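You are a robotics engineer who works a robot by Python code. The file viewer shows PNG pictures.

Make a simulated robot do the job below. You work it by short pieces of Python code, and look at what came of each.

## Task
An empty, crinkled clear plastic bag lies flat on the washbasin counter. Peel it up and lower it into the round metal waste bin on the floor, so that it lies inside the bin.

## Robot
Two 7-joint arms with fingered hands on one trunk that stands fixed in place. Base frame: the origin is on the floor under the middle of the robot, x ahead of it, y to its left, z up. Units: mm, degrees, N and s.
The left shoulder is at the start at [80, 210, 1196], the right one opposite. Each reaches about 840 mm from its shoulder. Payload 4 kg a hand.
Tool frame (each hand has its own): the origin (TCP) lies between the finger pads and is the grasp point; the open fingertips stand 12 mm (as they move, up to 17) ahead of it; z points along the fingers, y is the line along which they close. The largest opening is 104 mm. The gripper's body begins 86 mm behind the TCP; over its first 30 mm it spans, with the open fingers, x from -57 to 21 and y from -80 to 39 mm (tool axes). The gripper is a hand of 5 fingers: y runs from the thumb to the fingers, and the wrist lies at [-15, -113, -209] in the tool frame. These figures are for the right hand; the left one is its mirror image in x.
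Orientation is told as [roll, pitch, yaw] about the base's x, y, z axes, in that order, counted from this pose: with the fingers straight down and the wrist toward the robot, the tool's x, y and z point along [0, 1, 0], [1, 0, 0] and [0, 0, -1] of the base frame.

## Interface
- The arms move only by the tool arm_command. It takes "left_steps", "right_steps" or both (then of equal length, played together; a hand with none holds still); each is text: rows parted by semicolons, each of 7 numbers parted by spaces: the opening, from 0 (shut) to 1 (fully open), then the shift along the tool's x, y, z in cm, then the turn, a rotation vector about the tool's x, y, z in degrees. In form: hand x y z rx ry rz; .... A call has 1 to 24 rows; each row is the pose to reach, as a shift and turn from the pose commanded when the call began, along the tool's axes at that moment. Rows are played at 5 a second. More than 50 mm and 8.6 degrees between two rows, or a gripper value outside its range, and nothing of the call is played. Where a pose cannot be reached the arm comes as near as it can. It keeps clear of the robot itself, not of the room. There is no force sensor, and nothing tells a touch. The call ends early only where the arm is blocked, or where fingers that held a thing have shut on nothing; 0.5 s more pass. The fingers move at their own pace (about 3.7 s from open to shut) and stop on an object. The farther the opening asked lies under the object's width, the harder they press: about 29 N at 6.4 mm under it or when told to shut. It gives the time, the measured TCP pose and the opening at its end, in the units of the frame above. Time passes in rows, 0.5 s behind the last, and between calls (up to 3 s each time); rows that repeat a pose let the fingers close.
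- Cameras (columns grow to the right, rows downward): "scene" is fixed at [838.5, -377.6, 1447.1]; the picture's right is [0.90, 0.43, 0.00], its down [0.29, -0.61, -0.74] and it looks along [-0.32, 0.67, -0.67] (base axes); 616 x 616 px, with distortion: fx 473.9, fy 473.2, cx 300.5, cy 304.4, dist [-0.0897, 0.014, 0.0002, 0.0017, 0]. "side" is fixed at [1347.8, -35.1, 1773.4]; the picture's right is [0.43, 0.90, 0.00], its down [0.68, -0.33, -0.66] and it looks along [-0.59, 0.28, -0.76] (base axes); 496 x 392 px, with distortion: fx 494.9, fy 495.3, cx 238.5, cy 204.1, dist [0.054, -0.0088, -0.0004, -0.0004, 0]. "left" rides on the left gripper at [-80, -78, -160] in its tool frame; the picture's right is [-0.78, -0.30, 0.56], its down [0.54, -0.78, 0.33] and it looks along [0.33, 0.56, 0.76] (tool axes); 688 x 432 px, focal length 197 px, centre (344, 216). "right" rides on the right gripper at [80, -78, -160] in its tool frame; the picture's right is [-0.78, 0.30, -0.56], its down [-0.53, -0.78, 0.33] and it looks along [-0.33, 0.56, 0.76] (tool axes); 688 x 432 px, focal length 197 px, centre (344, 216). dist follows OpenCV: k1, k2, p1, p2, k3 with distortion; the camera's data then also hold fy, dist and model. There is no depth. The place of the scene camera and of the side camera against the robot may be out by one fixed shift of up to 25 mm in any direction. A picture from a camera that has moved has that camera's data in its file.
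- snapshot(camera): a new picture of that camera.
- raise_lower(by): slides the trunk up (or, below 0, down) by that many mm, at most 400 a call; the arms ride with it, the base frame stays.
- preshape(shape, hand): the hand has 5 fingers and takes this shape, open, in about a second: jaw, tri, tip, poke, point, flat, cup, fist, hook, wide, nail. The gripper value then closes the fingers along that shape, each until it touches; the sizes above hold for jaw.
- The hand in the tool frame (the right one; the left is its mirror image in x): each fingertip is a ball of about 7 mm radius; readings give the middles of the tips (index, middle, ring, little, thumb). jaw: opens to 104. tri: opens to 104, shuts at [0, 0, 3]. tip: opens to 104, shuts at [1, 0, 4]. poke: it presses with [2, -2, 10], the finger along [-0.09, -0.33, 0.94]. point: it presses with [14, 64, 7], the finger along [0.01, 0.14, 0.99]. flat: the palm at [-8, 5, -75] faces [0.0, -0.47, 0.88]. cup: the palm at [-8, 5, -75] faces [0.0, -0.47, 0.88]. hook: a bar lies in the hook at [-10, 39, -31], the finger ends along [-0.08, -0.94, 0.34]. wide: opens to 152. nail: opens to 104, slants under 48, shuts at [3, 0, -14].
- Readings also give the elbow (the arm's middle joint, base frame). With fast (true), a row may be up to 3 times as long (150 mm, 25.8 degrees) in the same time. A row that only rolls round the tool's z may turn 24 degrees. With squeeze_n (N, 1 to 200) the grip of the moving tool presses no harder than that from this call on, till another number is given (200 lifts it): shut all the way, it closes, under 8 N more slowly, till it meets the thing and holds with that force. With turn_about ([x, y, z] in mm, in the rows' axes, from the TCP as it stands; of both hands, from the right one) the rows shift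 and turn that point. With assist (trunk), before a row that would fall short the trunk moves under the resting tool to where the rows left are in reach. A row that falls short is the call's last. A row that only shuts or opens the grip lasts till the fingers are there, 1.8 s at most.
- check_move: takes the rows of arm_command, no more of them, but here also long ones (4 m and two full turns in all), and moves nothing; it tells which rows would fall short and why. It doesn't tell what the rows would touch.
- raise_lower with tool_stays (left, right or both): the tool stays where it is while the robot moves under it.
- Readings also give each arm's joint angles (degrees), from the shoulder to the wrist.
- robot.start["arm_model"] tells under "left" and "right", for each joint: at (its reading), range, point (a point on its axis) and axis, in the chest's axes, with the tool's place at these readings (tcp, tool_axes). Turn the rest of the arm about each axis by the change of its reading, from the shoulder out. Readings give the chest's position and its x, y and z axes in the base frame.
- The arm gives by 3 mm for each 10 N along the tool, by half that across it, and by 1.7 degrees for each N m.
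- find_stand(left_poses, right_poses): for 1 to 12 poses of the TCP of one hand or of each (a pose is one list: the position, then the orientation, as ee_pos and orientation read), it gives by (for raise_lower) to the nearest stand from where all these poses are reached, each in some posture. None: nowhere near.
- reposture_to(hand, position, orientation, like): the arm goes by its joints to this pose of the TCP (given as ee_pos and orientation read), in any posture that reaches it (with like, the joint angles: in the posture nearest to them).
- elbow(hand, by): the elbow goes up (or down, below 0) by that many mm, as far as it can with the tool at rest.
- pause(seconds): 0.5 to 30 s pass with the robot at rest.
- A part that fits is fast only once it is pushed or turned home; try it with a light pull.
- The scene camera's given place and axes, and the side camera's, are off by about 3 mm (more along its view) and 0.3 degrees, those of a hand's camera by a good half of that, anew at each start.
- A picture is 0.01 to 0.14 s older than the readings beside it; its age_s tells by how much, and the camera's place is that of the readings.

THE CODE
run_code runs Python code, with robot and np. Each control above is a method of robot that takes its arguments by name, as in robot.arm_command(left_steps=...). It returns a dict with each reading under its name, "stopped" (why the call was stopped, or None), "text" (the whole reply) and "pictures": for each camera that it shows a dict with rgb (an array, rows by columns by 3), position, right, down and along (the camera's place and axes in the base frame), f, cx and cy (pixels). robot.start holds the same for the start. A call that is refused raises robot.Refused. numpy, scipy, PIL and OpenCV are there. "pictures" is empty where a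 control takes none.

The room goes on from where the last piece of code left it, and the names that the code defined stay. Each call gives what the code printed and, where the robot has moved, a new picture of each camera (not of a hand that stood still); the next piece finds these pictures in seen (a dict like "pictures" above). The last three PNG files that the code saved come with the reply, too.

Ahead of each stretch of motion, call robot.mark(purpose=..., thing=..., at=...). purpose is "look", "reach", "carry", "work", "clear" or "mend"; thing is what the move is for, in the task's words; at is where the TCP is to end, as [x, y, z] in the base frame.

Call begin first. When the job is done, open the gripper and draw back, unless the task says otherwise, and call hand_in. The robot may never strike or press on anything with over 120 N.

Request:
begin()

```text
The code runs in /workdir/runs/start0.
time_s: 0.0
left_ee_pos: [356.6, 393.5, 1040.4]
left_orientation: [-0.1, 0.1, 0.1]
left_width: 104.0
left_shape: jaw
left_fingertips: [[-5.9, 59.0, 2.7], [10.6, 58.5, 4.5], [27.5, 60.4, 0.1], [42.8, 56.6, -19.3], [-0.1, -59.3, 1.9]]
left_joint angles: [78.7, 47.4, -31.6, 121.0, 58.3, -115.3, -1.6]
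left_elbow: [111.2, 417.3, 979.1]
right_ee_pos: [589.6, 6.9, 1132.6]
right_orientation: [-0.1, 0.1, 0.0]
right_width: 103.8
right_shape: jaw
right_fingertips: [[6.1, 58.2, 2.9], [-11.4, 58.9, 4.7], [-28.7, 59.1, -0.1], [-42.7, 56.4, -19.1], [0.6, -59.8, 1.6]]
right_joint angles: [-11.3, 76.6, -26.3, 71.0, 10.9, -110.1, 33.0]
right_elbow: [364.5, -164.5, 1109.9]
trunk travel left (down, up): [-571.0, 269.0]
chest position: [3.7, 1.4, 1195.4]
chest axes: [[1.0, 0.0, -0.0025], [0.0, 1.0, -0.0013], [0.0025, 0.0013, 1.0]]
at 0 s; pictures: scene, right, left, side
```

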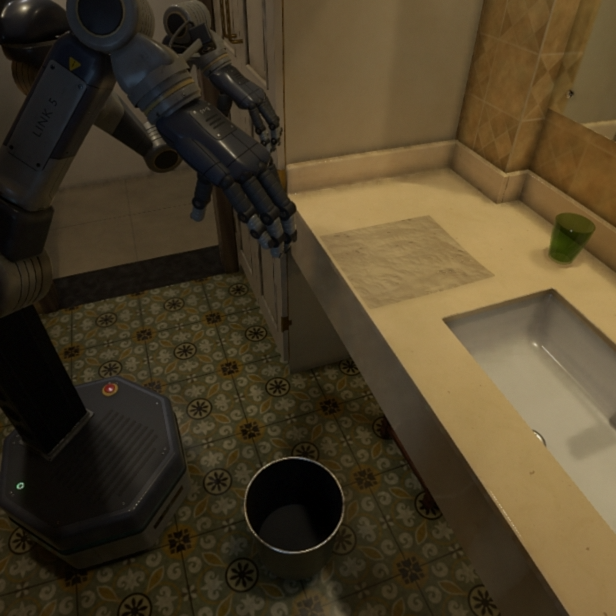

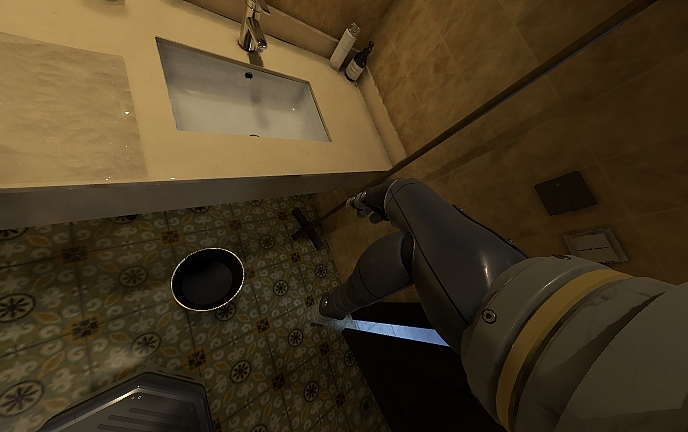

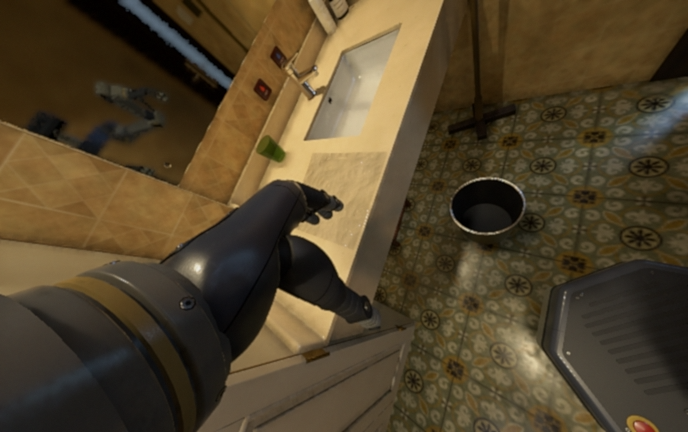

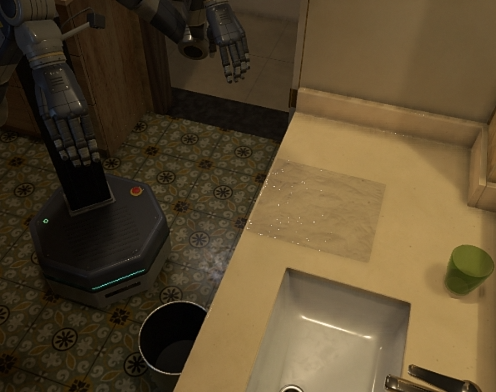

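```python
from PIL import Image
import cv2
S=robot.start
print(S.keys())
for k,p in S['pictures'].items():
    print(k,{a:(b if a!='rgb' else b.shape) for a,b in p.items()})
print(S['arm_model'])
P0=S['pictures']
def save(p,name,box=None,sc=3,gain=1.0):
    im=p['rgb'] if isinstance(p,dict) else p
    if box: im=im[box[1]:box[3],box[0]:box[2]]
    im=np.clip(im.astype(float)*gain,0,255).astype(np.uint8)
    Image.fromarray(cv2.resize(im,None,fx=sc,fy=sc,interpolation=cv2.INTER_CUBIC)).save(name)
save(P0['scene'],'a.png',(280,170,560,350),4,1.3)
save(P0['side'],'b.png',(200,120,440,320),4,1.3)
save(P0['right'],'c.png',(0,0,344,330),3,1.5)
```

```text
dict_keys(['stopped', 'text', 'time_s', 'left_ee_pos', 'left_orientation', 'left_width', 'left_shape', 'left_fingertips', 'left_joint angles', 'left_elbow', 'right_ee_pos', 'right_orientation', 'right_width', 'right_shape', 'right_fingertips', 'right_joint angles', 'right_elbow', 'trunk travel left (down, up)', 'chest position', 'chest axes', 'pictures', 'arm_model'])
scene {'position': array([ 838.5, -377.6, 1447.1]), 'right': array([0.9031, 0.4294, 0.    ]), 'down': array([ 0.2892, -0.6082, -0.7393]), 'along': array([-0.3174,  0.6676, -0.6734]), 'f': 473.9, 'cx': 300.5, 'cy': 304.4, 'fy': 473.2, 'dist': array([-0.0897,  0.014 ,  0.0002,  0.0017,  0.    ]), 'model': 'radial', 'age_s': 0.077, 'rgb': (616, 616, 3)}
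right {'position': array([ 511.1,   87.9, 1292.7]), 'right': array([ 0.297 , -0.7752,  0.5576]), 'down': array([-0.7768, -0.5356, -0.331 ]), 'along': array([ 0.5553, -0.3349, -0.7612]), 'f': 196.9, 'cx': 344.0, 'cy': 216.0, 'age_s': 0.049, 'rgb': (432, 688, 3)}
left {'position': array([ 280.9,  314.5, 1202.2]), 'right': array([-0.2981, -0.7763, -0.5554]), 'down': array([-0.7774,  0.5351, -0.3308]), 'along': array([ 0.5539,  0.3332, -0.763 ]), 'f': 196.9, 'cx': 344.0, 'cy': 216.0, 'age_s': 0.021, 'rgb': (432, 688, 3)}
side {'position': array([1347.8,  -35.1, 1773.4]), 'right': array([0.4323, 0.9017, 0.    ]), 'down': array([ 0.6811, -0.3266, -0.6553]), 'along': array([-0.5909,  0.2833, -0.7553]), 'f': 494.9, 'cx': 238.5, 'cy': 204.1, 'fy': 495.3, 'dist': array([ 0.054 , -0.0088, -0.0004, -0.0004,  0.    ]), 'model': 'radial', 'age_s': 0.097, 'rgb': (392, 496, 3)}
{'left': {'at': [78.65, 47.41, -31.57, 121.0, 58.3, -115.35, -1.58], 'range': [[-107.0, 107.0], [-66.0, 124.0], [-147.0, 147.0], [2.0, 147.0], [-164.0, 164.0], [-115.0, 115.0], [-172.0, 172.0]], 'point': [[76.9, 208.3, 70.6], [77.0, 208.4, 0.6], [90.2, 273.5, -60.2], [108.5, 416.0, -214.7], [143.8, 401.1, -124.4], [237.7, 405.9, 56.6], [280.0, 406.0, 0.9]], 'axis': [[-0.0025, -0.0013, 1.0], [0.9805, -0.1968, 0.0022], [-0.1465, -0.7227, 0.6755], [0.7666, -0.5145, -0.3842], [-0.4605, -0.0235, -0.8874], [0.022, -0.9996, 0.015], [-0.6048, -0.0013, 0.7964]], 'slides': [False, False, False, False, False, False, False], 'tcp': [351.9, 391.2, -152.2], 'tool_axes': [[0.0, 1.0, 0.0017], [1.0, 0.0, 0.0038], [0.0038, 0.0017, -1.0]]}, 'right': {'at': [-11.27, 76.6, -26.33, 71.05, 10.92, -110.13, 33.01], 'range': [[-107.0, 107.0], [-66.0, 124.0], [-147.0, 147.0], [2.0, 147.0], [-164.0, 164.0], [-115.0, 115.0], [-172.0, 172.0]],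 'point': [[76.9, -211.7, 70.0], [77.0, -211.6, 0.0], [163.0, -194.4, -20.6], [361.1, -163.9, -86.2], [384.0, -115.5, -4.1], [469.4, -11.3, 149.1], [511.8, -11.2, 93.4]], 'axis': [[0.0025, 0.0013, -1.0], [0.1954, -0.9807, -0.0008], [0.9546, 0.1904, -0.2292], [0.2749, -0.8595, 0.4309], [0.4188, 0.5105, 0.751], [0.4339, -0.839, 0.3283], [0.6049, 0.0012, -0.7963]], 'slides': [False, False, False, False, False, False, False], 'tcp': [583.7, 4.0, -59.7], 'tool_axes': [[-0.0001, 1.0, 0.0014], [1.0, 0.0001, 0.0038], [0.0038, 0.0014, -1.0]]}}
at 0 s; pictures: a.png, b.png, c.png
```

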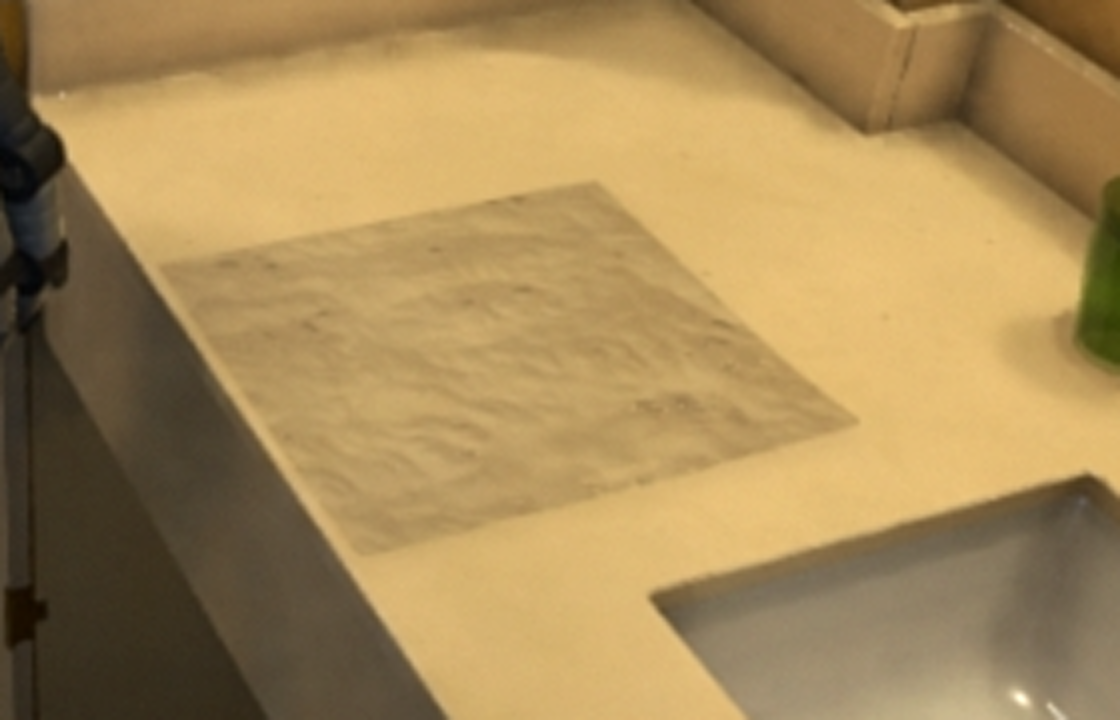

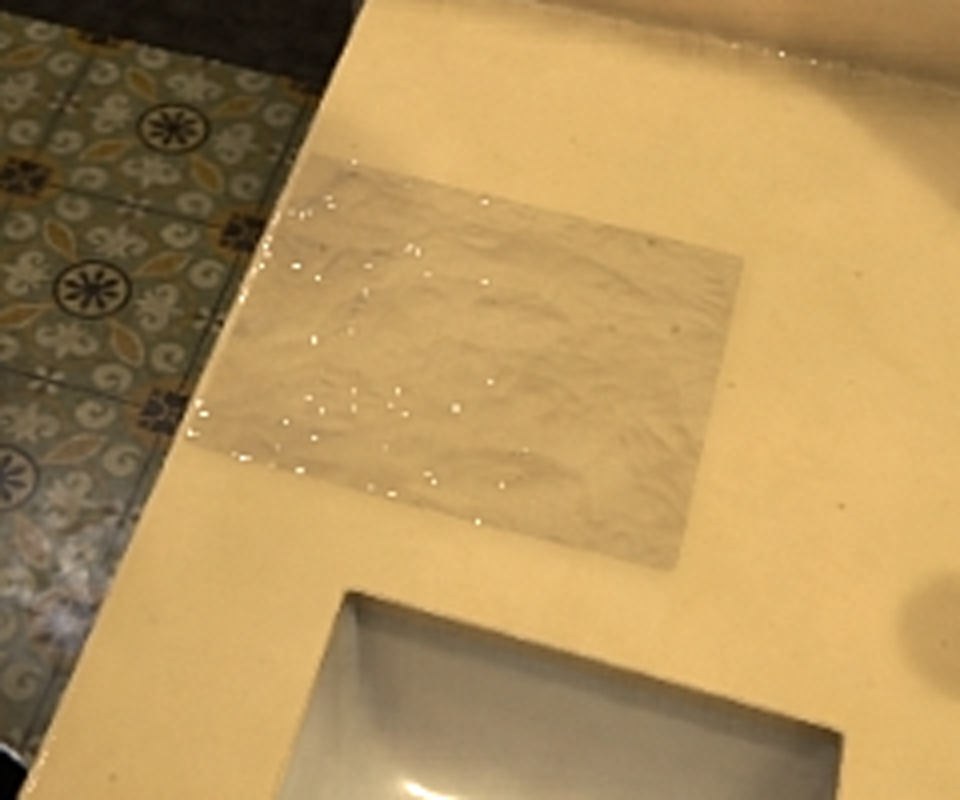

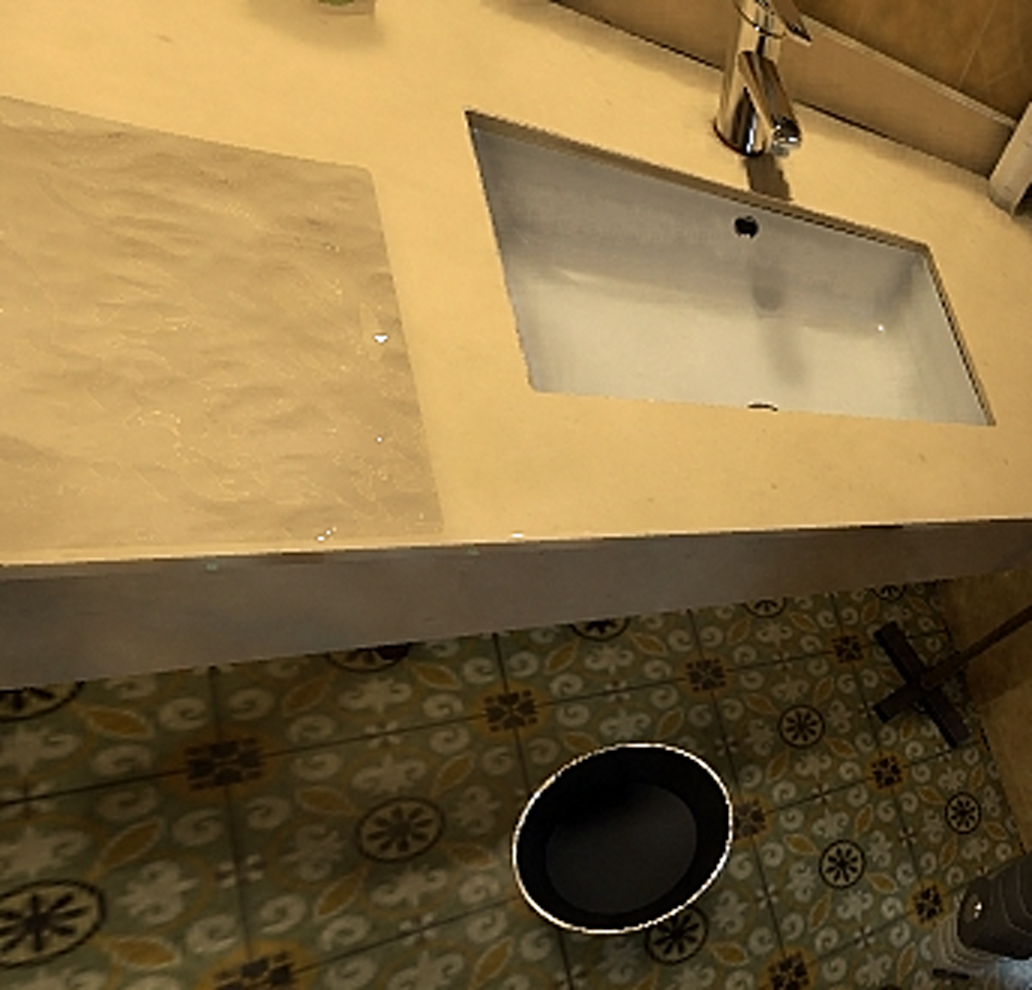

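```python
def ray(p,u,v):
    if 'dist' in p:
        K=np.array([[p['f'],0,p['cx']],[0,p.get('fy',p['f']),p['cy']],[0,0,1]])
        x,y=cv2.undistortPoints(np.array([[[u,v]]],float),K,np.array(p['dist']))[0,0]
    else:
        x,y=(u-p['cx'])/p['f'],(v-p['cy'])/p['f']
    d=x*np.array(p['right'])+y*np.array(p['down'])+np.array(p['along'])
    return np.array(p['position'],float),d/np.linalg.norm(d)
def proj(p,X):
    X=np.atleast_2d(np.array(X,float))-p['position']
    c=np.stack([X@p['right'],X@p['down'],X@p['along']],1)
    K=np.array([[p['f'],0,p['cx']],[0,p.get('fy',p['f']),p['cy']],[0,0,1]])
    return cv2.projectPoints(c,np.zeros(3),np.zeros(3),K,np.array(p.get('dist',np.zeros(5)),float))[0][:,0]
def tri(obs):
    A=np.zeros((3,3));b=np.zeros(3);R=[]
    for p,u,v in obs:
        o,d=ray(p,u,v);M=np.eye(3)-np.outer(d,d);A+=M;b+=M@o;R.append((o,M))
    X=np.linalg.solve(A,b)
    return X.round(1),[round(float(np.linalg.norm(M@(X-o))),1) for o,M in R]
def onz(p,u,v,z):
    o,d=ray(p,u,v);return o+d*(z-o[2])/d[2]
sc,sd,rc,lc=P0['scene'],P0['side'],P0['right'],P0['left']
a=lambda u,v:(sc,280+(u+.5)/4-.5,170+(v+.5)/4-.5)
b=lambda u,v:(sd,200+(u+.5)/4-.5,120+(v+.5)/4-.5)
c=lambda u,v:(rc,(u+.5)/3-.5,(v+.5)/3-.5)
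pts={'bagNL':[a(160,265),b(312,149)],'bagFL':[a(597,181),b(743,257)],'bagFR':[a(860,421),b(675,571),c(370,168)],'bagNR':[a(364,556),b(187,438),c(443,531)],
'sinkNL':[a(650,596),b(346,591),c(531,389)],'sinkFL':[a(1088,473),b(844,733),c(466,109)]}
for k,o in pts.items():
    print(k,tri(o[:2]), tri(o) if len(o)>2 else '')
save(P0['left'],'a.png',(240,0,560,280),4,1.3)
save(P0['scene'],'b.png',(220,430,380,600),6,2)
save(P0['side'],'c.png',(110,280,250,392),6,2)
```

```text
bagNL (array([468.6, 510.1, 795.7]), [1.6, 1.6]) 
bagFL (array([686.1, 722.8, 795. ]), [2.4, 2.4]) 
bagFR (array([880.7, 527.8, 802.9]), [3.0, 3.0]) (array([883.1, 519. , 807.3]), [6.1, 4.7, 7.3])
bagNR (array([666.9, 313.3, 798.6]), [1.2, 1.2]) (array([671.2, 305.9, 805.2]), [3.5, 4.6, 5.0])
sinkNL (array([805.6, 349.8, 794.4]), [2.6, 2.6]) (array([806.2, 346.9, 795.5]), [3.7, 2.5, 3.2])
sinkFL (array([1004.4,  556. ,  789.8]), [2.7, 2.7]) (array([1005.6,  548.2,  793.3]), [5.5, 4.1, 6.7])
at 0 s; pictures: a.png, b.png, c.png
```

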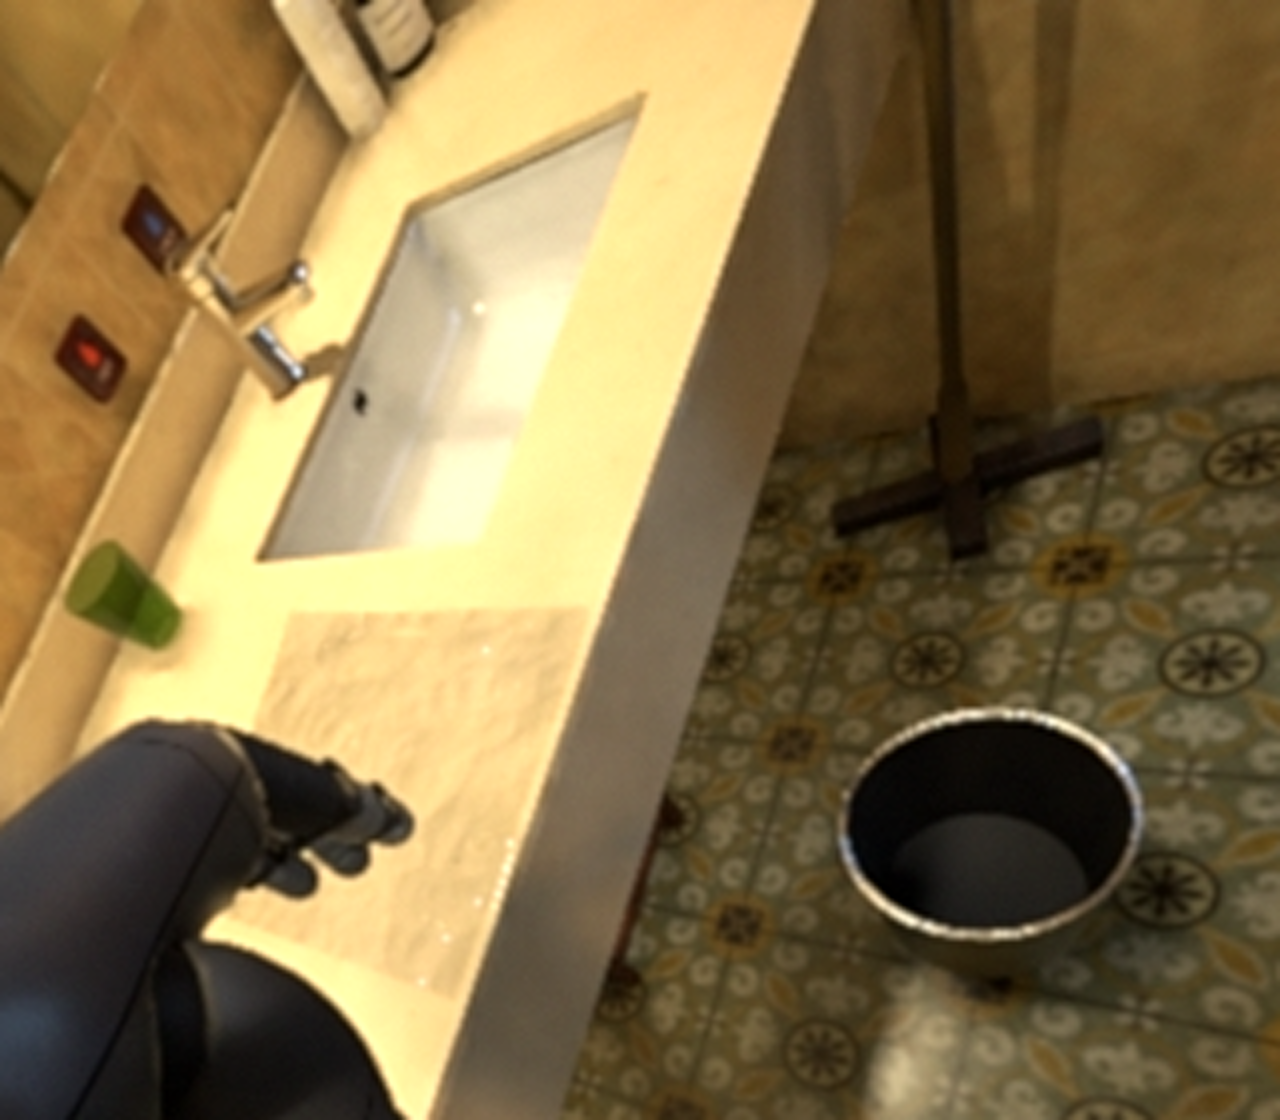

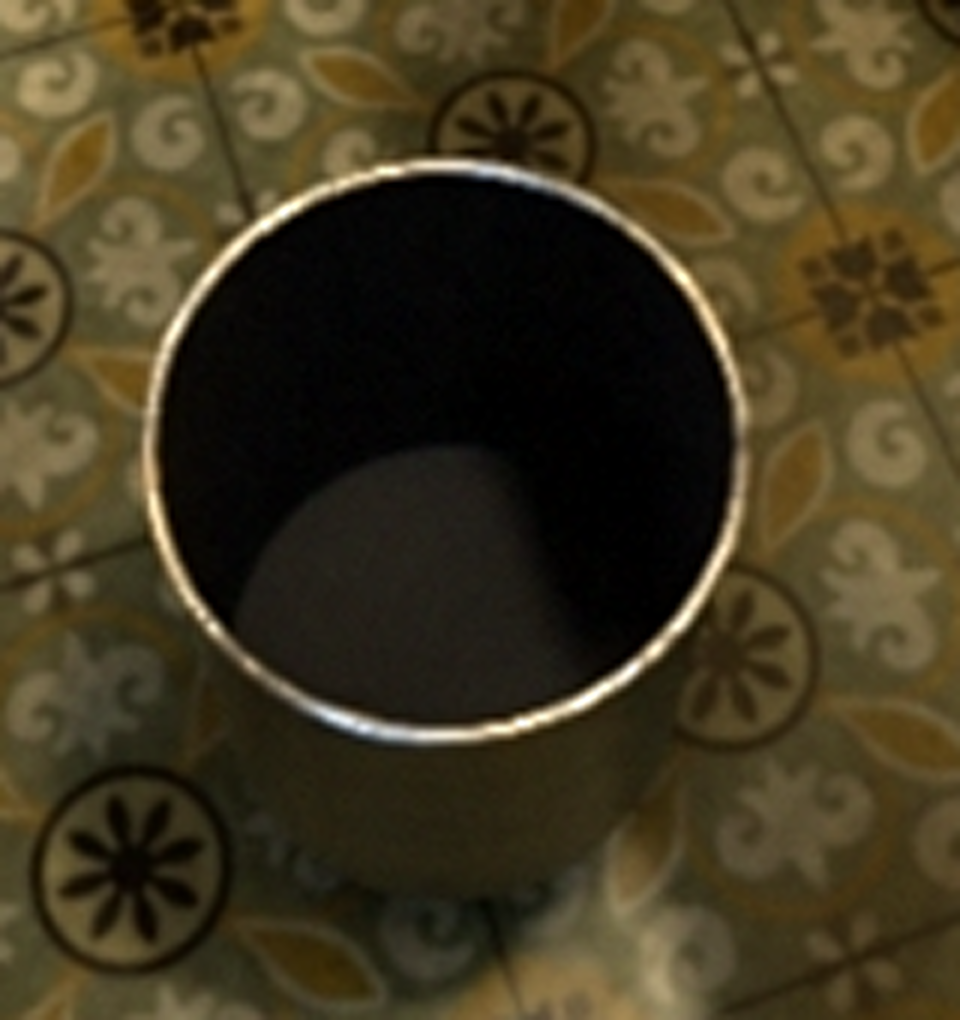

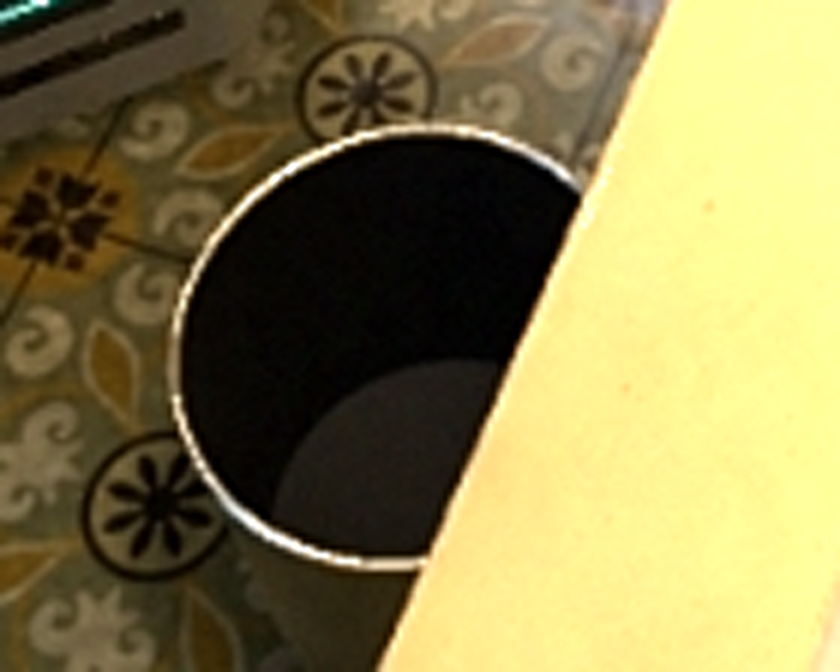

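```python
from scipy.optimize import least_squares
from scipy.spatial.transform import Rotation as Rot
from scipy.ndimage import map_coordinates, gaussian_filter
l=lambda u,v:(lc,240+(u+.5)/4-.5,(v+.5)/4-.5)
pts['bagNL'].append(l(456,1000));pts['bagFR'].append(l(289,611));pts['bagNR'].append(l(590,606))
pts['sinkFL'].append(l(256,562));pts['sinkNL'].append(l(484,543))
pts['sinkNR']=[c(996,426),l(647,92)];pts['sinkFR']=[c(928,243),l(406,205)]
for k,o in pts.items():
    h=[x for x in o if x[0] is rc or x[0] is lc]
    if len(h)==2: print(k,tri(h))
# rim points
def rim(p,cu,cv_,r0,r1,angs):
    g=p['rgb'].astype(float).mean(2);out=[]
    for t in np.radians(angs):
        r=np.arange(r0,r1,.1);val=map_coordinates(g,[cv_+r*np.sin(t),cu+r*np.cos(t)],order=3)
        i=val.argmax();out.append((cu+r[i]*np.cos(t),cv_+r[i]*np.sin(t)))
    return np.array(out)
rims={'scene':rim(sc,294,505,42,54,range(0,360,10)),'right':rim(rc,207.5,279,25,42,range(0,360,10)),'left':rim(lc,487,206,24,40,range(0,360,10)),'side':rim(sd,177,338,30,44,range(100,310,10))}
def f(x,keys):
    r=[]
    for k in keys:
        for u,v in rims[k]:
            X=onz(P0[k],u,v,x[2]);r.append(np.hypot(*(X[:2]-x[:2]))-x[3])
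    return r
for keys in (['scene','side'],['left','right'],list(rims)):
    s=least_squares(f,[600,0,280,120],args=(keys,),loss='soft_l1');print(keys,s.x.round(1),np.std(s.fun))
# floor orthophotos
def ortho(p,z,x0,x1,y0,y1,res):
    xs=np.arange(x1,x0,-res);ys=np.arange(y1,y0,-res)
    X,Y=np.meshgrid(xs,ys,indexing='ij');W=np.stack([X.ravel(),Y.ravel(),np.full(X.size,z)],1)
    uv=proj(p,W).reshape(X.shape+(2,)).astype(np.float32)
    uv[((W-p['position'])@p['along']<50).reshape(X.shape)]=-10
    return cv2.remap(p['rgb'],uv[...,0],uv[...,1],cv2.INTER_CUBIC)
O=[ortho(P0[k],0,-200,1200,-700,700,2.5) for k in ['scene','side','left','right']]
save(np.vstack([np.hstack(O[:2]),np.hstack(O[2:])]),'a.png',None,1,2.2)
```

```text
bagFR (array([890. , 518.8, 798. ]), [0.8, 0.8])
bagNR (array([677.5, 307.6, 789.2]), [0.1, 0.1])
sinkNL (array([810.2, 346.7, 783.5]), [2.9, 2.9])
sinkFL (array([1006.9,  542.2,  789. ]), [1.0, 1.0])
sinkNR (array([1138. ,   23.7,  784.9]), [0.8, 0.8])
sinkFR (array([1340.4,  224.1,  785.2]), [1.2, 1.2])
['scene', 'side'] [587.1 110.  256.  128.2] 1.7246459220552102
['left', 'right'] [604.3 108.3 256.6 126.1] 6.361815798060707
['scene', 'right', 'left', 'side'] [597.9 107.9 272.3 125.3] 6.530600241033848
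at 0 s; pictures: a.png
```

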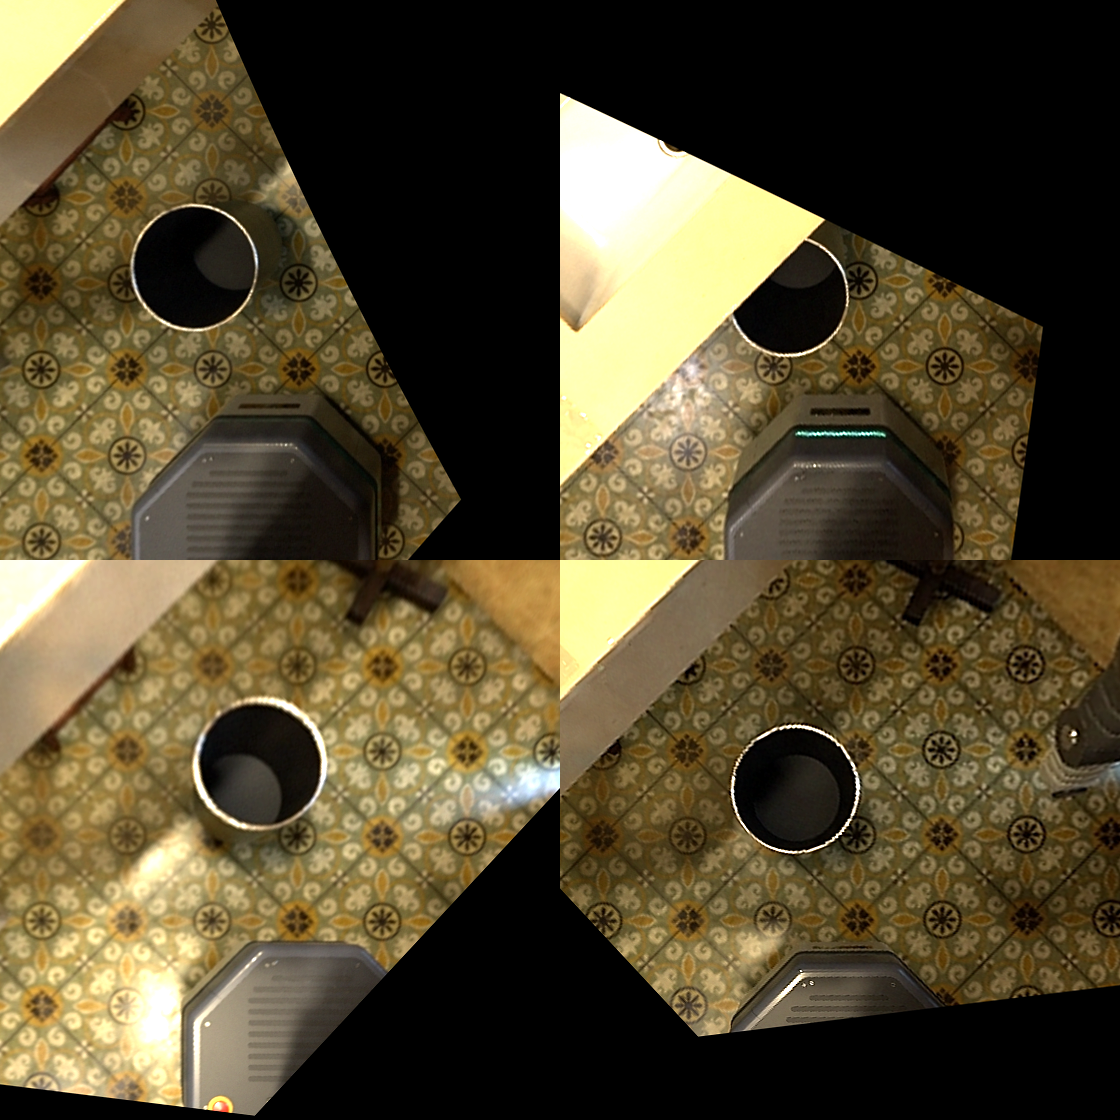

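```python
keys=['scene','side','left','right']
res=2.0
OO={k:ortho(P0[k],0,-300,1300,-800,900,res) for k in keys}
G={k:cv2.GaussianBlur(cv2.cvtColor(OO[k],cv2.COLOR_RGB2GRAY).astype(np.float32),(0,0),1.5) for k in keys}
G={k:(g-cv2.GaussianBlur(g,(0,0),12))/(cv2.GaussianBlur(g,(0,0),12)+3) for k,g in G.items()}
import itertools
M=[]
for k1,k2 in itertools.combinations(keys,2):
    n=0;sh=[]
    for i in range(50,750,40):
        for j in range(50,800,40):
            t=G[k1][i-25:i+26,j-25:j+26];s_=G[k2][i-40:i+41,j-40:j+41]
            if OO[k1][i-25:i+26,j-25:j+26].max(2).min()==0 or OO[k2][i-30:i+31,j-30:j+31].max(2).min()==0: continue
            if OO[k1][i-25:i+26,j-25:j+26].max()>135: continue
            r=cv2.matchTemplate(s_,t,cv2.TM_CCOEFF_NORMED);_,mx,_,(x,y)=cv2.minMaxLoc(r)
            if mx>.8 and 0<x<30 and 0<y<30:
                dx=.5*(r[y,x-1]-r[y,x+1])/(r[y,x-1]-2*mx+r[y,x+1]);dy=.5*(r[y-1,x]-r[y+1,x])/(r[y-1,x]-2*mx+r[y+1,x])
                X1=[1300-i*res,900-j*res,0];X2=[1300-(i+y+dy-15)*res,900-(j+x+dx-15)*res,0]
                M.append((k1,proj(P0[k1],X1)[0],k2,proj(P0[k2],X2)[0]));sh.append(np.subtract(X2,X1))
    print(k1,k2,len(sh),np.median(sh,0).round(1) if sh else '',np.std(sh,0).round(1) if sh else '')
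name={id(P0[k]):k for k in keys}
def adj(p,x):
    q=dict(p);R=Rot.from_rotvec(np.radians(x[3:6])).as_matrix()
    q['position']=p['position']+x[:3]
    for a_ in('right','down','along'):q[a_]=R@p[a_]
    return q
def cams(x):
    C={}
    for i,k in enumerate(keys):
        y=x[6*i:6*i+6].copy()
        if i<2:y[:3]+=x[24:27]
        C[k]=adj(P0[k],y)
    return C
pk=list(pts)
def F(x):
    C=cams(x);r=[]
    for i in range(4):
        s_=1 if i<2 else .6
        r+=list(x[6*i:6*i+3]/(2.5*s_))+list(x[6*i+3:6*i+6]/(.25*s_))
    r+=list(x[24:27]/12)
    for k1,u1,k2,u2 in M:
        r+=list((onz(C[k1],*u1,0)-onz(C[k2],*u2,0))[:2]/2.0)
    for i,k in enumerate(pk):
        X=[x[33+2*i],x[34+2*i],x[27] if 'sink' in k else x[28]]
        for p,u,v in pts[k]:
            r+=list((proj(C[name[id(p)]],X)[0]-[u,v])/.6)
    for k in keys:
        for u,v in rims[k]:
            X=onz(C[k],u,v,x[31]);r.append((np.hypot(*(X[:2]-x[29:31]))-x[32])/3)
    return np.array(r)
x0=np.r_[np.zeros(27),790,793,600,108,257,126,np.concatenate([tri(pts[k])[0][:2] for k in pk])]
s=least_squares(F,x0,loss='soft_l1',max_nfev=40)
x=s.x;print(x[:24].reshape(4,6).round(2),x[24:27].round(1),'z',x[27:29].round(1),'bin',x[29:33].round(1),np.median(abs(s.fun)))
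for i,k in enumerate(pk):print(k,x[33+2*i:35+2*i].round(1))
XB=x.copy();C0=cams(x)
O=[ortho(C0[k],x[27],400,1100,200,900,1.25) for k in keys]
save(np.vstack([np.hstack(O[:2]),np.hstack(O[2:])]),'a.png',None,1,1.2)
```

```text
scene side 29 [ 8.2 -2.   0. ] [1.6 2.7 0. ]
scene left 77 [20.7 -1.6  0. ] [3.7 2.8 0. ]
scene right 40 [19.3 -2.8  0. ] [13.   5.9  0. ]
side left 16 [12.5  4.   0. ] [1.8 1.6 0. ]
side right 14 [16.1  6.   0. ] [1.  2.3 0. ]
left right 69 [2.1 0.9 0. ] [4.2 3.7 0. ]
[[ 0.96  0.58 -0.36  0.11 -0.11 -0.08]
 [-0.61 -0.61 -0.08  0.04  0.12  0.03]
 [ 0.98  0.1  -3.23 -0.28  0.05  0.26]
 [-1.18 -0.09  2.39 -0.19  0.02 -0.14]] [  8.6  -0.5 -18.3] z [779.9 787.9] bin [603.3 105.1 258.2 126. ] 0.13225533811670925
bagNL [482.7 502.5]
bagFL [699.6 712.6]
bagFR [892.3 523.1]
bagNR [678.5 307.9]
sinkNL [814.9 349.1]
sinkFL [1014.6  548.6]
sinkNR [1145.3   22.2]
sinkFR [1349.7  224.3]
at 0 s; pictures: a.png
```

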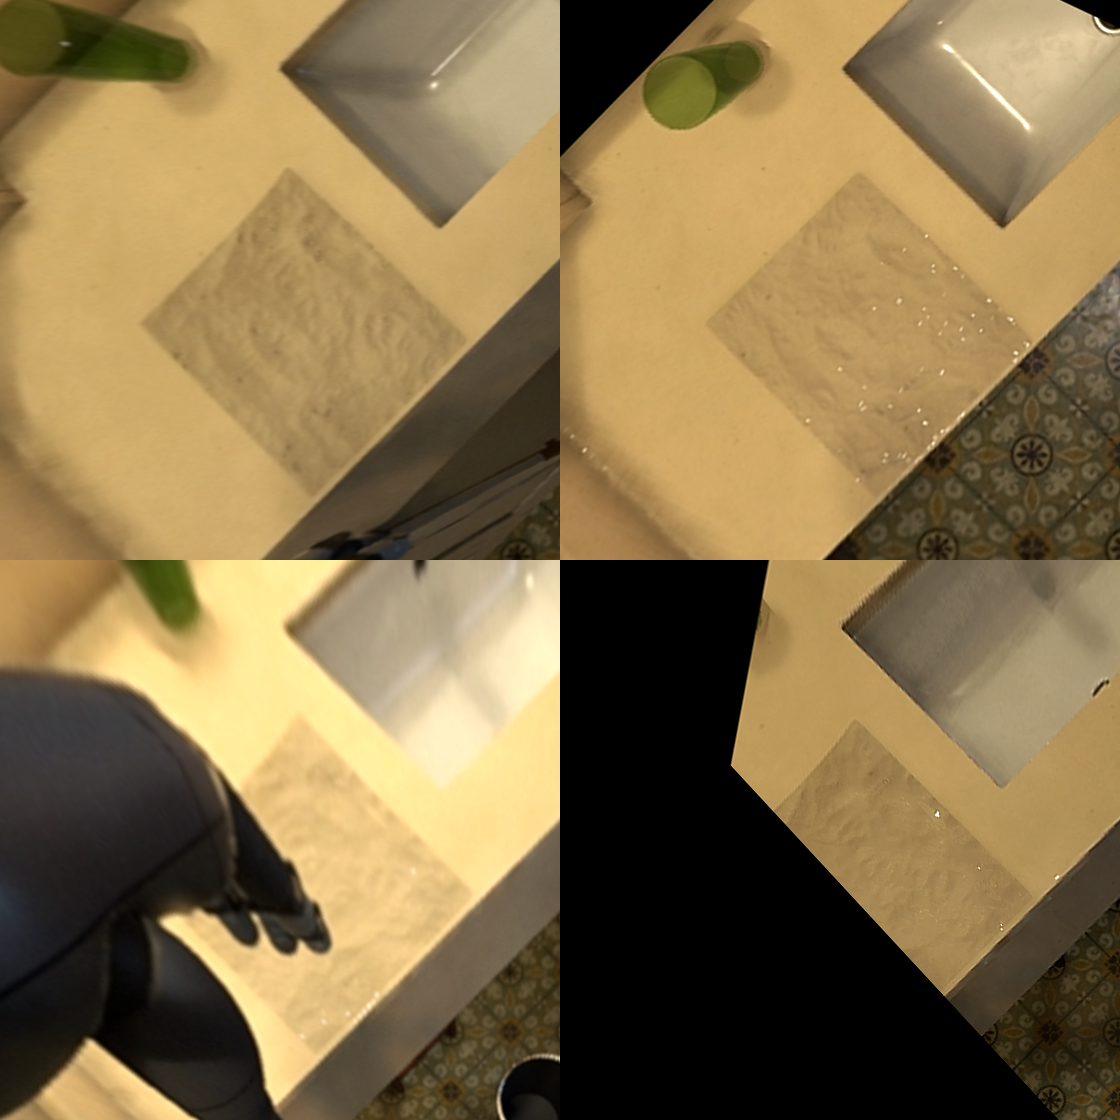

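```python
R0=np.array([[0,1,0],[1,0,0],[0,0,-1.]]).T
def Rof(o): return Rot.from_euler('xyz',o,degrees=True).as_matrix()@R0
cur={h:(np.array(S[h+'_ee_pos'],float),Rof(S[h+'_orientation'])) for h in('left','right')}
def rows(h,path):
    p0,Ra=cur[h];out=[]
    for g,p,o in path:
        d=Ra.T@(np.array(p,float)-p0)/10;rv=Rot.from_matrix(Ra.T@Rof(o)).as_rotvec(degrees=True)
        out.append(' '.join('%.3f'%v for v in [g,*d,*rv]))
    return '; '.join(out)
for nm,(k,u,v,z) in {'counter corner':('side',297,112,780),'door bottom a':('scene',283,366,0),'door bottom b':('scene',240,272,0),'thresh':('scene',50,310,0),'edge1':('side',176,391,780),'edge2':('side',246,230,780)}.items():
    print(nm,onz(C0[k],u,v,z).round())
for yaw in (20,45):
    print(yaw,robot.find_stand(left_poses=[[680,503,788,0,0,yaw],[660,470,1030,0,0,yaw]])['text'])
for o in ([0,0,0],[0,0,20],[0,20,0]):
    print(o,robot.find_stand(left_poses=[[603,105,500,*o],[603,105,200,*o]])['text'])
print(robot.check_move(left_steps=rows('left',[(.9,[680,503,860],[0,0,44]),(.9,[680,503,788],[0,0,44]),(0,[650,470,1030],[0,0,35]),(0,[603,105,1030],[0,0,0]),(0,[603,105,750],[0,0,0])]))['text'])
```

```text
counter corner [325. 659. 780.]
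door bottom a [271. 689.   0.]
door bottom b [-186. 1129.    0.]
thresh [-831.  520.    0.]
edge1 [973.  11. 780.]
edge2 [675. 310. 780.]
20 by: -100.0
45 by: -100.0
[0, 0, 0] by: -500.0
[0, 0, 20] by: -500.0
[0, 20, 0] by: -500.0
every row is in reach
left fingertips at the last pose, as now bent (base frame): [[660.0, 98.0, 748.0], [661.0, 115.0, 747.0], [662.0, 132.0, 751.0], [659.0, 147.0, 770.0], [543.0, 105.0, 749.0]]
at 0 s; pictures: scene, side
```

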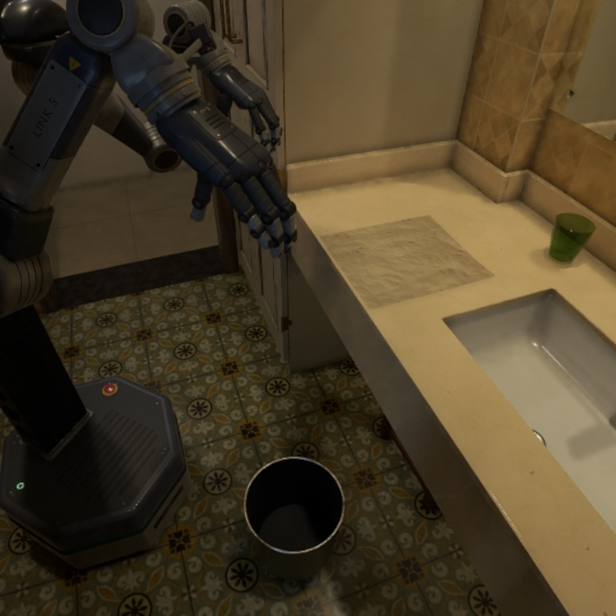

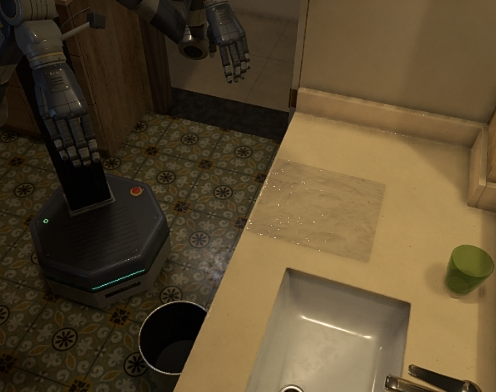

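```python
def sync(r,hs=('left','right')):
    for h in hs: cur[h]=(np.array(r[h+'_ee_pos'],float),Rof(r[h+'_orientation']))
def oof(R): return Rot.from_matrix(R@R0.T).as_euler('xyz',degrees=True)
def ease(n): 
    t=np.arange(1,n+1)/n;return t*t*(3-2*t)
def go(L=None,Rr=None,**kw):
    a_={}
    if L:a_['left_steps']=rows('left',L)
    if Rr:a_['right_steps']=rows('right',Rr)
    r=robot.arm_command(**a_,**kw)
    if L:cur['left']=(np.array(L[-1][1],float),Rof(L[-1][2]))
    if Rr:cur['right']=(np.array(Rr[-1][1],float),Rof(Rr[-1][2]))
    print(r['text']);return r
print(robot.check_move(right_steps=rows('right',[(1,[500,-280,1110],[0,0,-10])]))['text'])
robot.mark(purpose='reach',thing='clear plastic bag',at=[682,505,850])
r=robot.raise_lower(by=-100);sync(r);print(r['left_ee_pos'],r['right_ee_pos'],r['stopped'])
pl,pr=cur['left'][0],cur['right'][0]
T=np.array([682,505,850.]);TR=np.array([500,-280,1010.])
L=[(1-.12*t,np.r_[pl[:2]+(T-pl)[:2]*t,pl[2]+(T[2]-pl[2])*t**2],[0,0,44*t]) for t in ease(13)]
Rr=[(1,pr+(TR-pr)*t,[0,0,-10*t]) for t in ease(13)]
ck=robot.check_move(left_steps=rows('left',L),right_steps=rows('right',Rr))['text'];print(ck)
if 'every row is in reach' in ck: r=go(L,Rr)
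```

```text
every row is in reach
right fingertips at the last pose, as now bent (base frame): [[557.0, -285.0, 1107.0], [555.0, -302.0, 1106.0], [552.0, -319.0, 1110.0], [547.0, -333.0, 1129.0], [440.0, -271.0, 1108.0]]
[357.2, 394.0, 941.0] [589.1, 7.3, 1033.0] None
every row is in reach
left fingertips at the last pose, as now bent (base frame): [[727.0, 539.0, 848.0], [716.0, 552.0, 847.0], [705.0, 565.0, 851.0], [692.0, 574.0, 870.0], [639.0, 463.0, 849.0]]
right fingertips at the last pose, as now bent (base frame): [[557.0, -286.0, 1007.0], [555.0, -303.0, 1006.0], [552.0, -319.0, 1010.0], [548.0, -334.0, 1029.0], [441.0, -271.0, 1008.0]]
time_s: 5.5
left_ee_pos: [681.7, 504.1, 849.5]
left_orientation: [0.0, -0.1, 43.7]
left_width: 90.5
left_shape: jaw
left_fingertips: [[-5.5, 53.3, 4.3], [10.7, 52.9, 3.8], [27.2, 53.4, -0.1], [42.1, 52.2, -15.9], [-0.7, -54.1, 2.4]]
left_joint angles: [38.4, 74.4, -51.3, 37.2, 28.2, -67.9, 36.3]
left_elbow: [292.8, 402.3, 1004.5]
right_ee_pos: [500.2, -281.4, 1010.0]
right_orientation: [0.0, -0.3, -9.7]
right_width: 103.8
right_shape: jaw
right_fingertips: [[6.1, 58.2, 2.9], [-11.4, 58.9, 4.7], [-28.7, 59.1, -0.1], [-42.7, 56.4, -19.1], [0.6, -59.8, 1.6]]
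right_joint angles: [55.1, 79.6, -52.0, 105.2, 57.9, -103.7, 41.5]
right_elbow: [235.4, -459.1, 1031.4]
left joints allow a turn about the tool's z of: [50.0, -30.0]
right joints allow a turn about the tool's z of: [40.0, -130.0]
trunk travel left (down, up): [-471.0, 369.0]
chest position: [3.8, 0.8, 1096.9]
chest axes: [[1.0, 0.0, -0.003], [0.0, 1.0, -0.0002], [0.003, 0.0002, 1.0]]
at 5 s; pictures: scene, right, left, side
```

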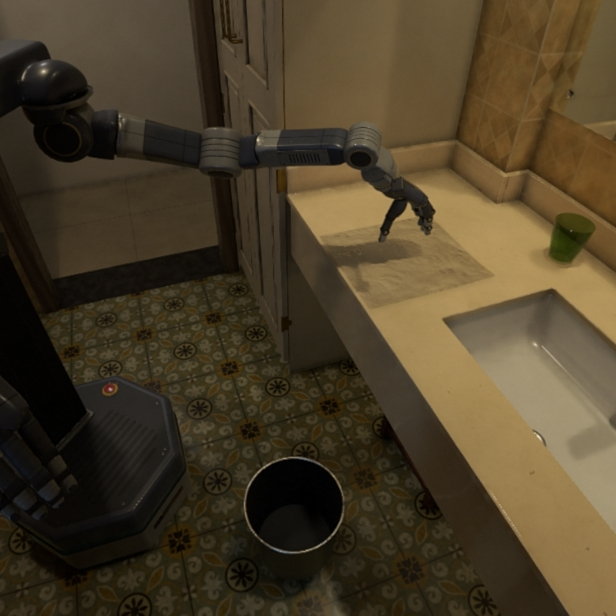

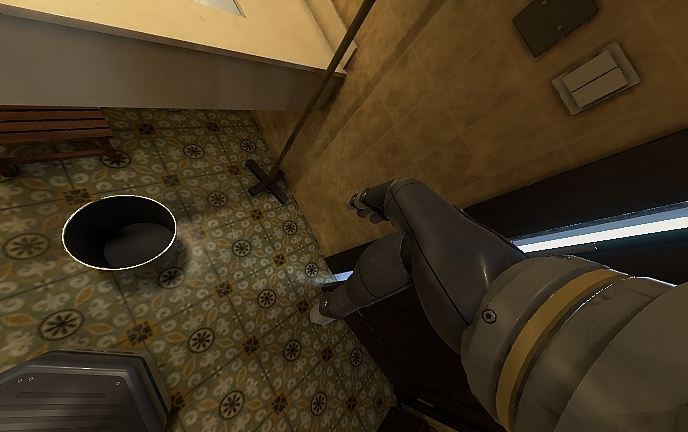

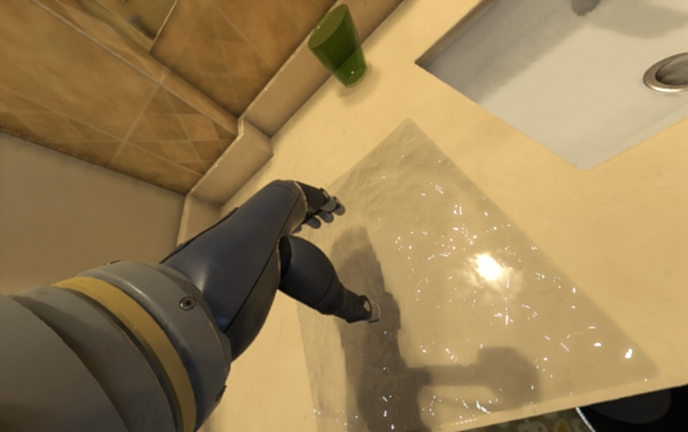

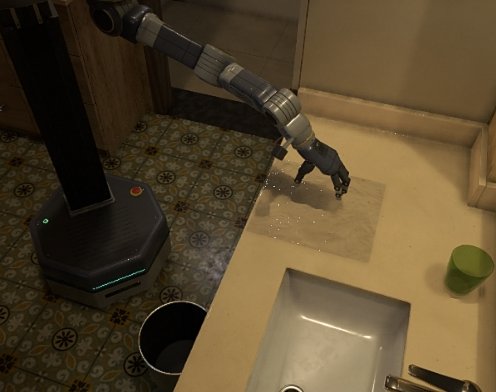

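```python
P1=dict(seen);r1=r
save(P1['left'],'a.png',(330,20,688,432),3,1.2)
def tips(r,h='left'): return np.array(r[h+'_ee_pos'])+np.array(r[h+'_fingertips'])@Rof(r[h+'_orientation']).T
def over(p,cam,X,name,box,sc=8,gain=1.4):
    im=p['rgb'][box[1]:box[3],box[0]:box[2]];im=np.clip(im*gain,0,255).astype(np.uint8)
    im=cv2.resize(im,None,fx=sc,fy=sc,interpolation=cv2.INTER_CUBIC)
    for u,v in proj(cam,X): cv2.circle(im,(int((u-box[0]+.5)*sc),int((v-box[1]+.5)*sc)),3,(255,0,0),-1)
    Image.fromarray(im).save(name)
over(P1['scene'],C0['scene'],tips(r),'b.png',(350,170,470,280))
over(P1['side'],C0['side'],tips(r),'c.png',(270,130,380,230))
```

```text
at 5 s; pictures: a.png, b.png, c.png
```

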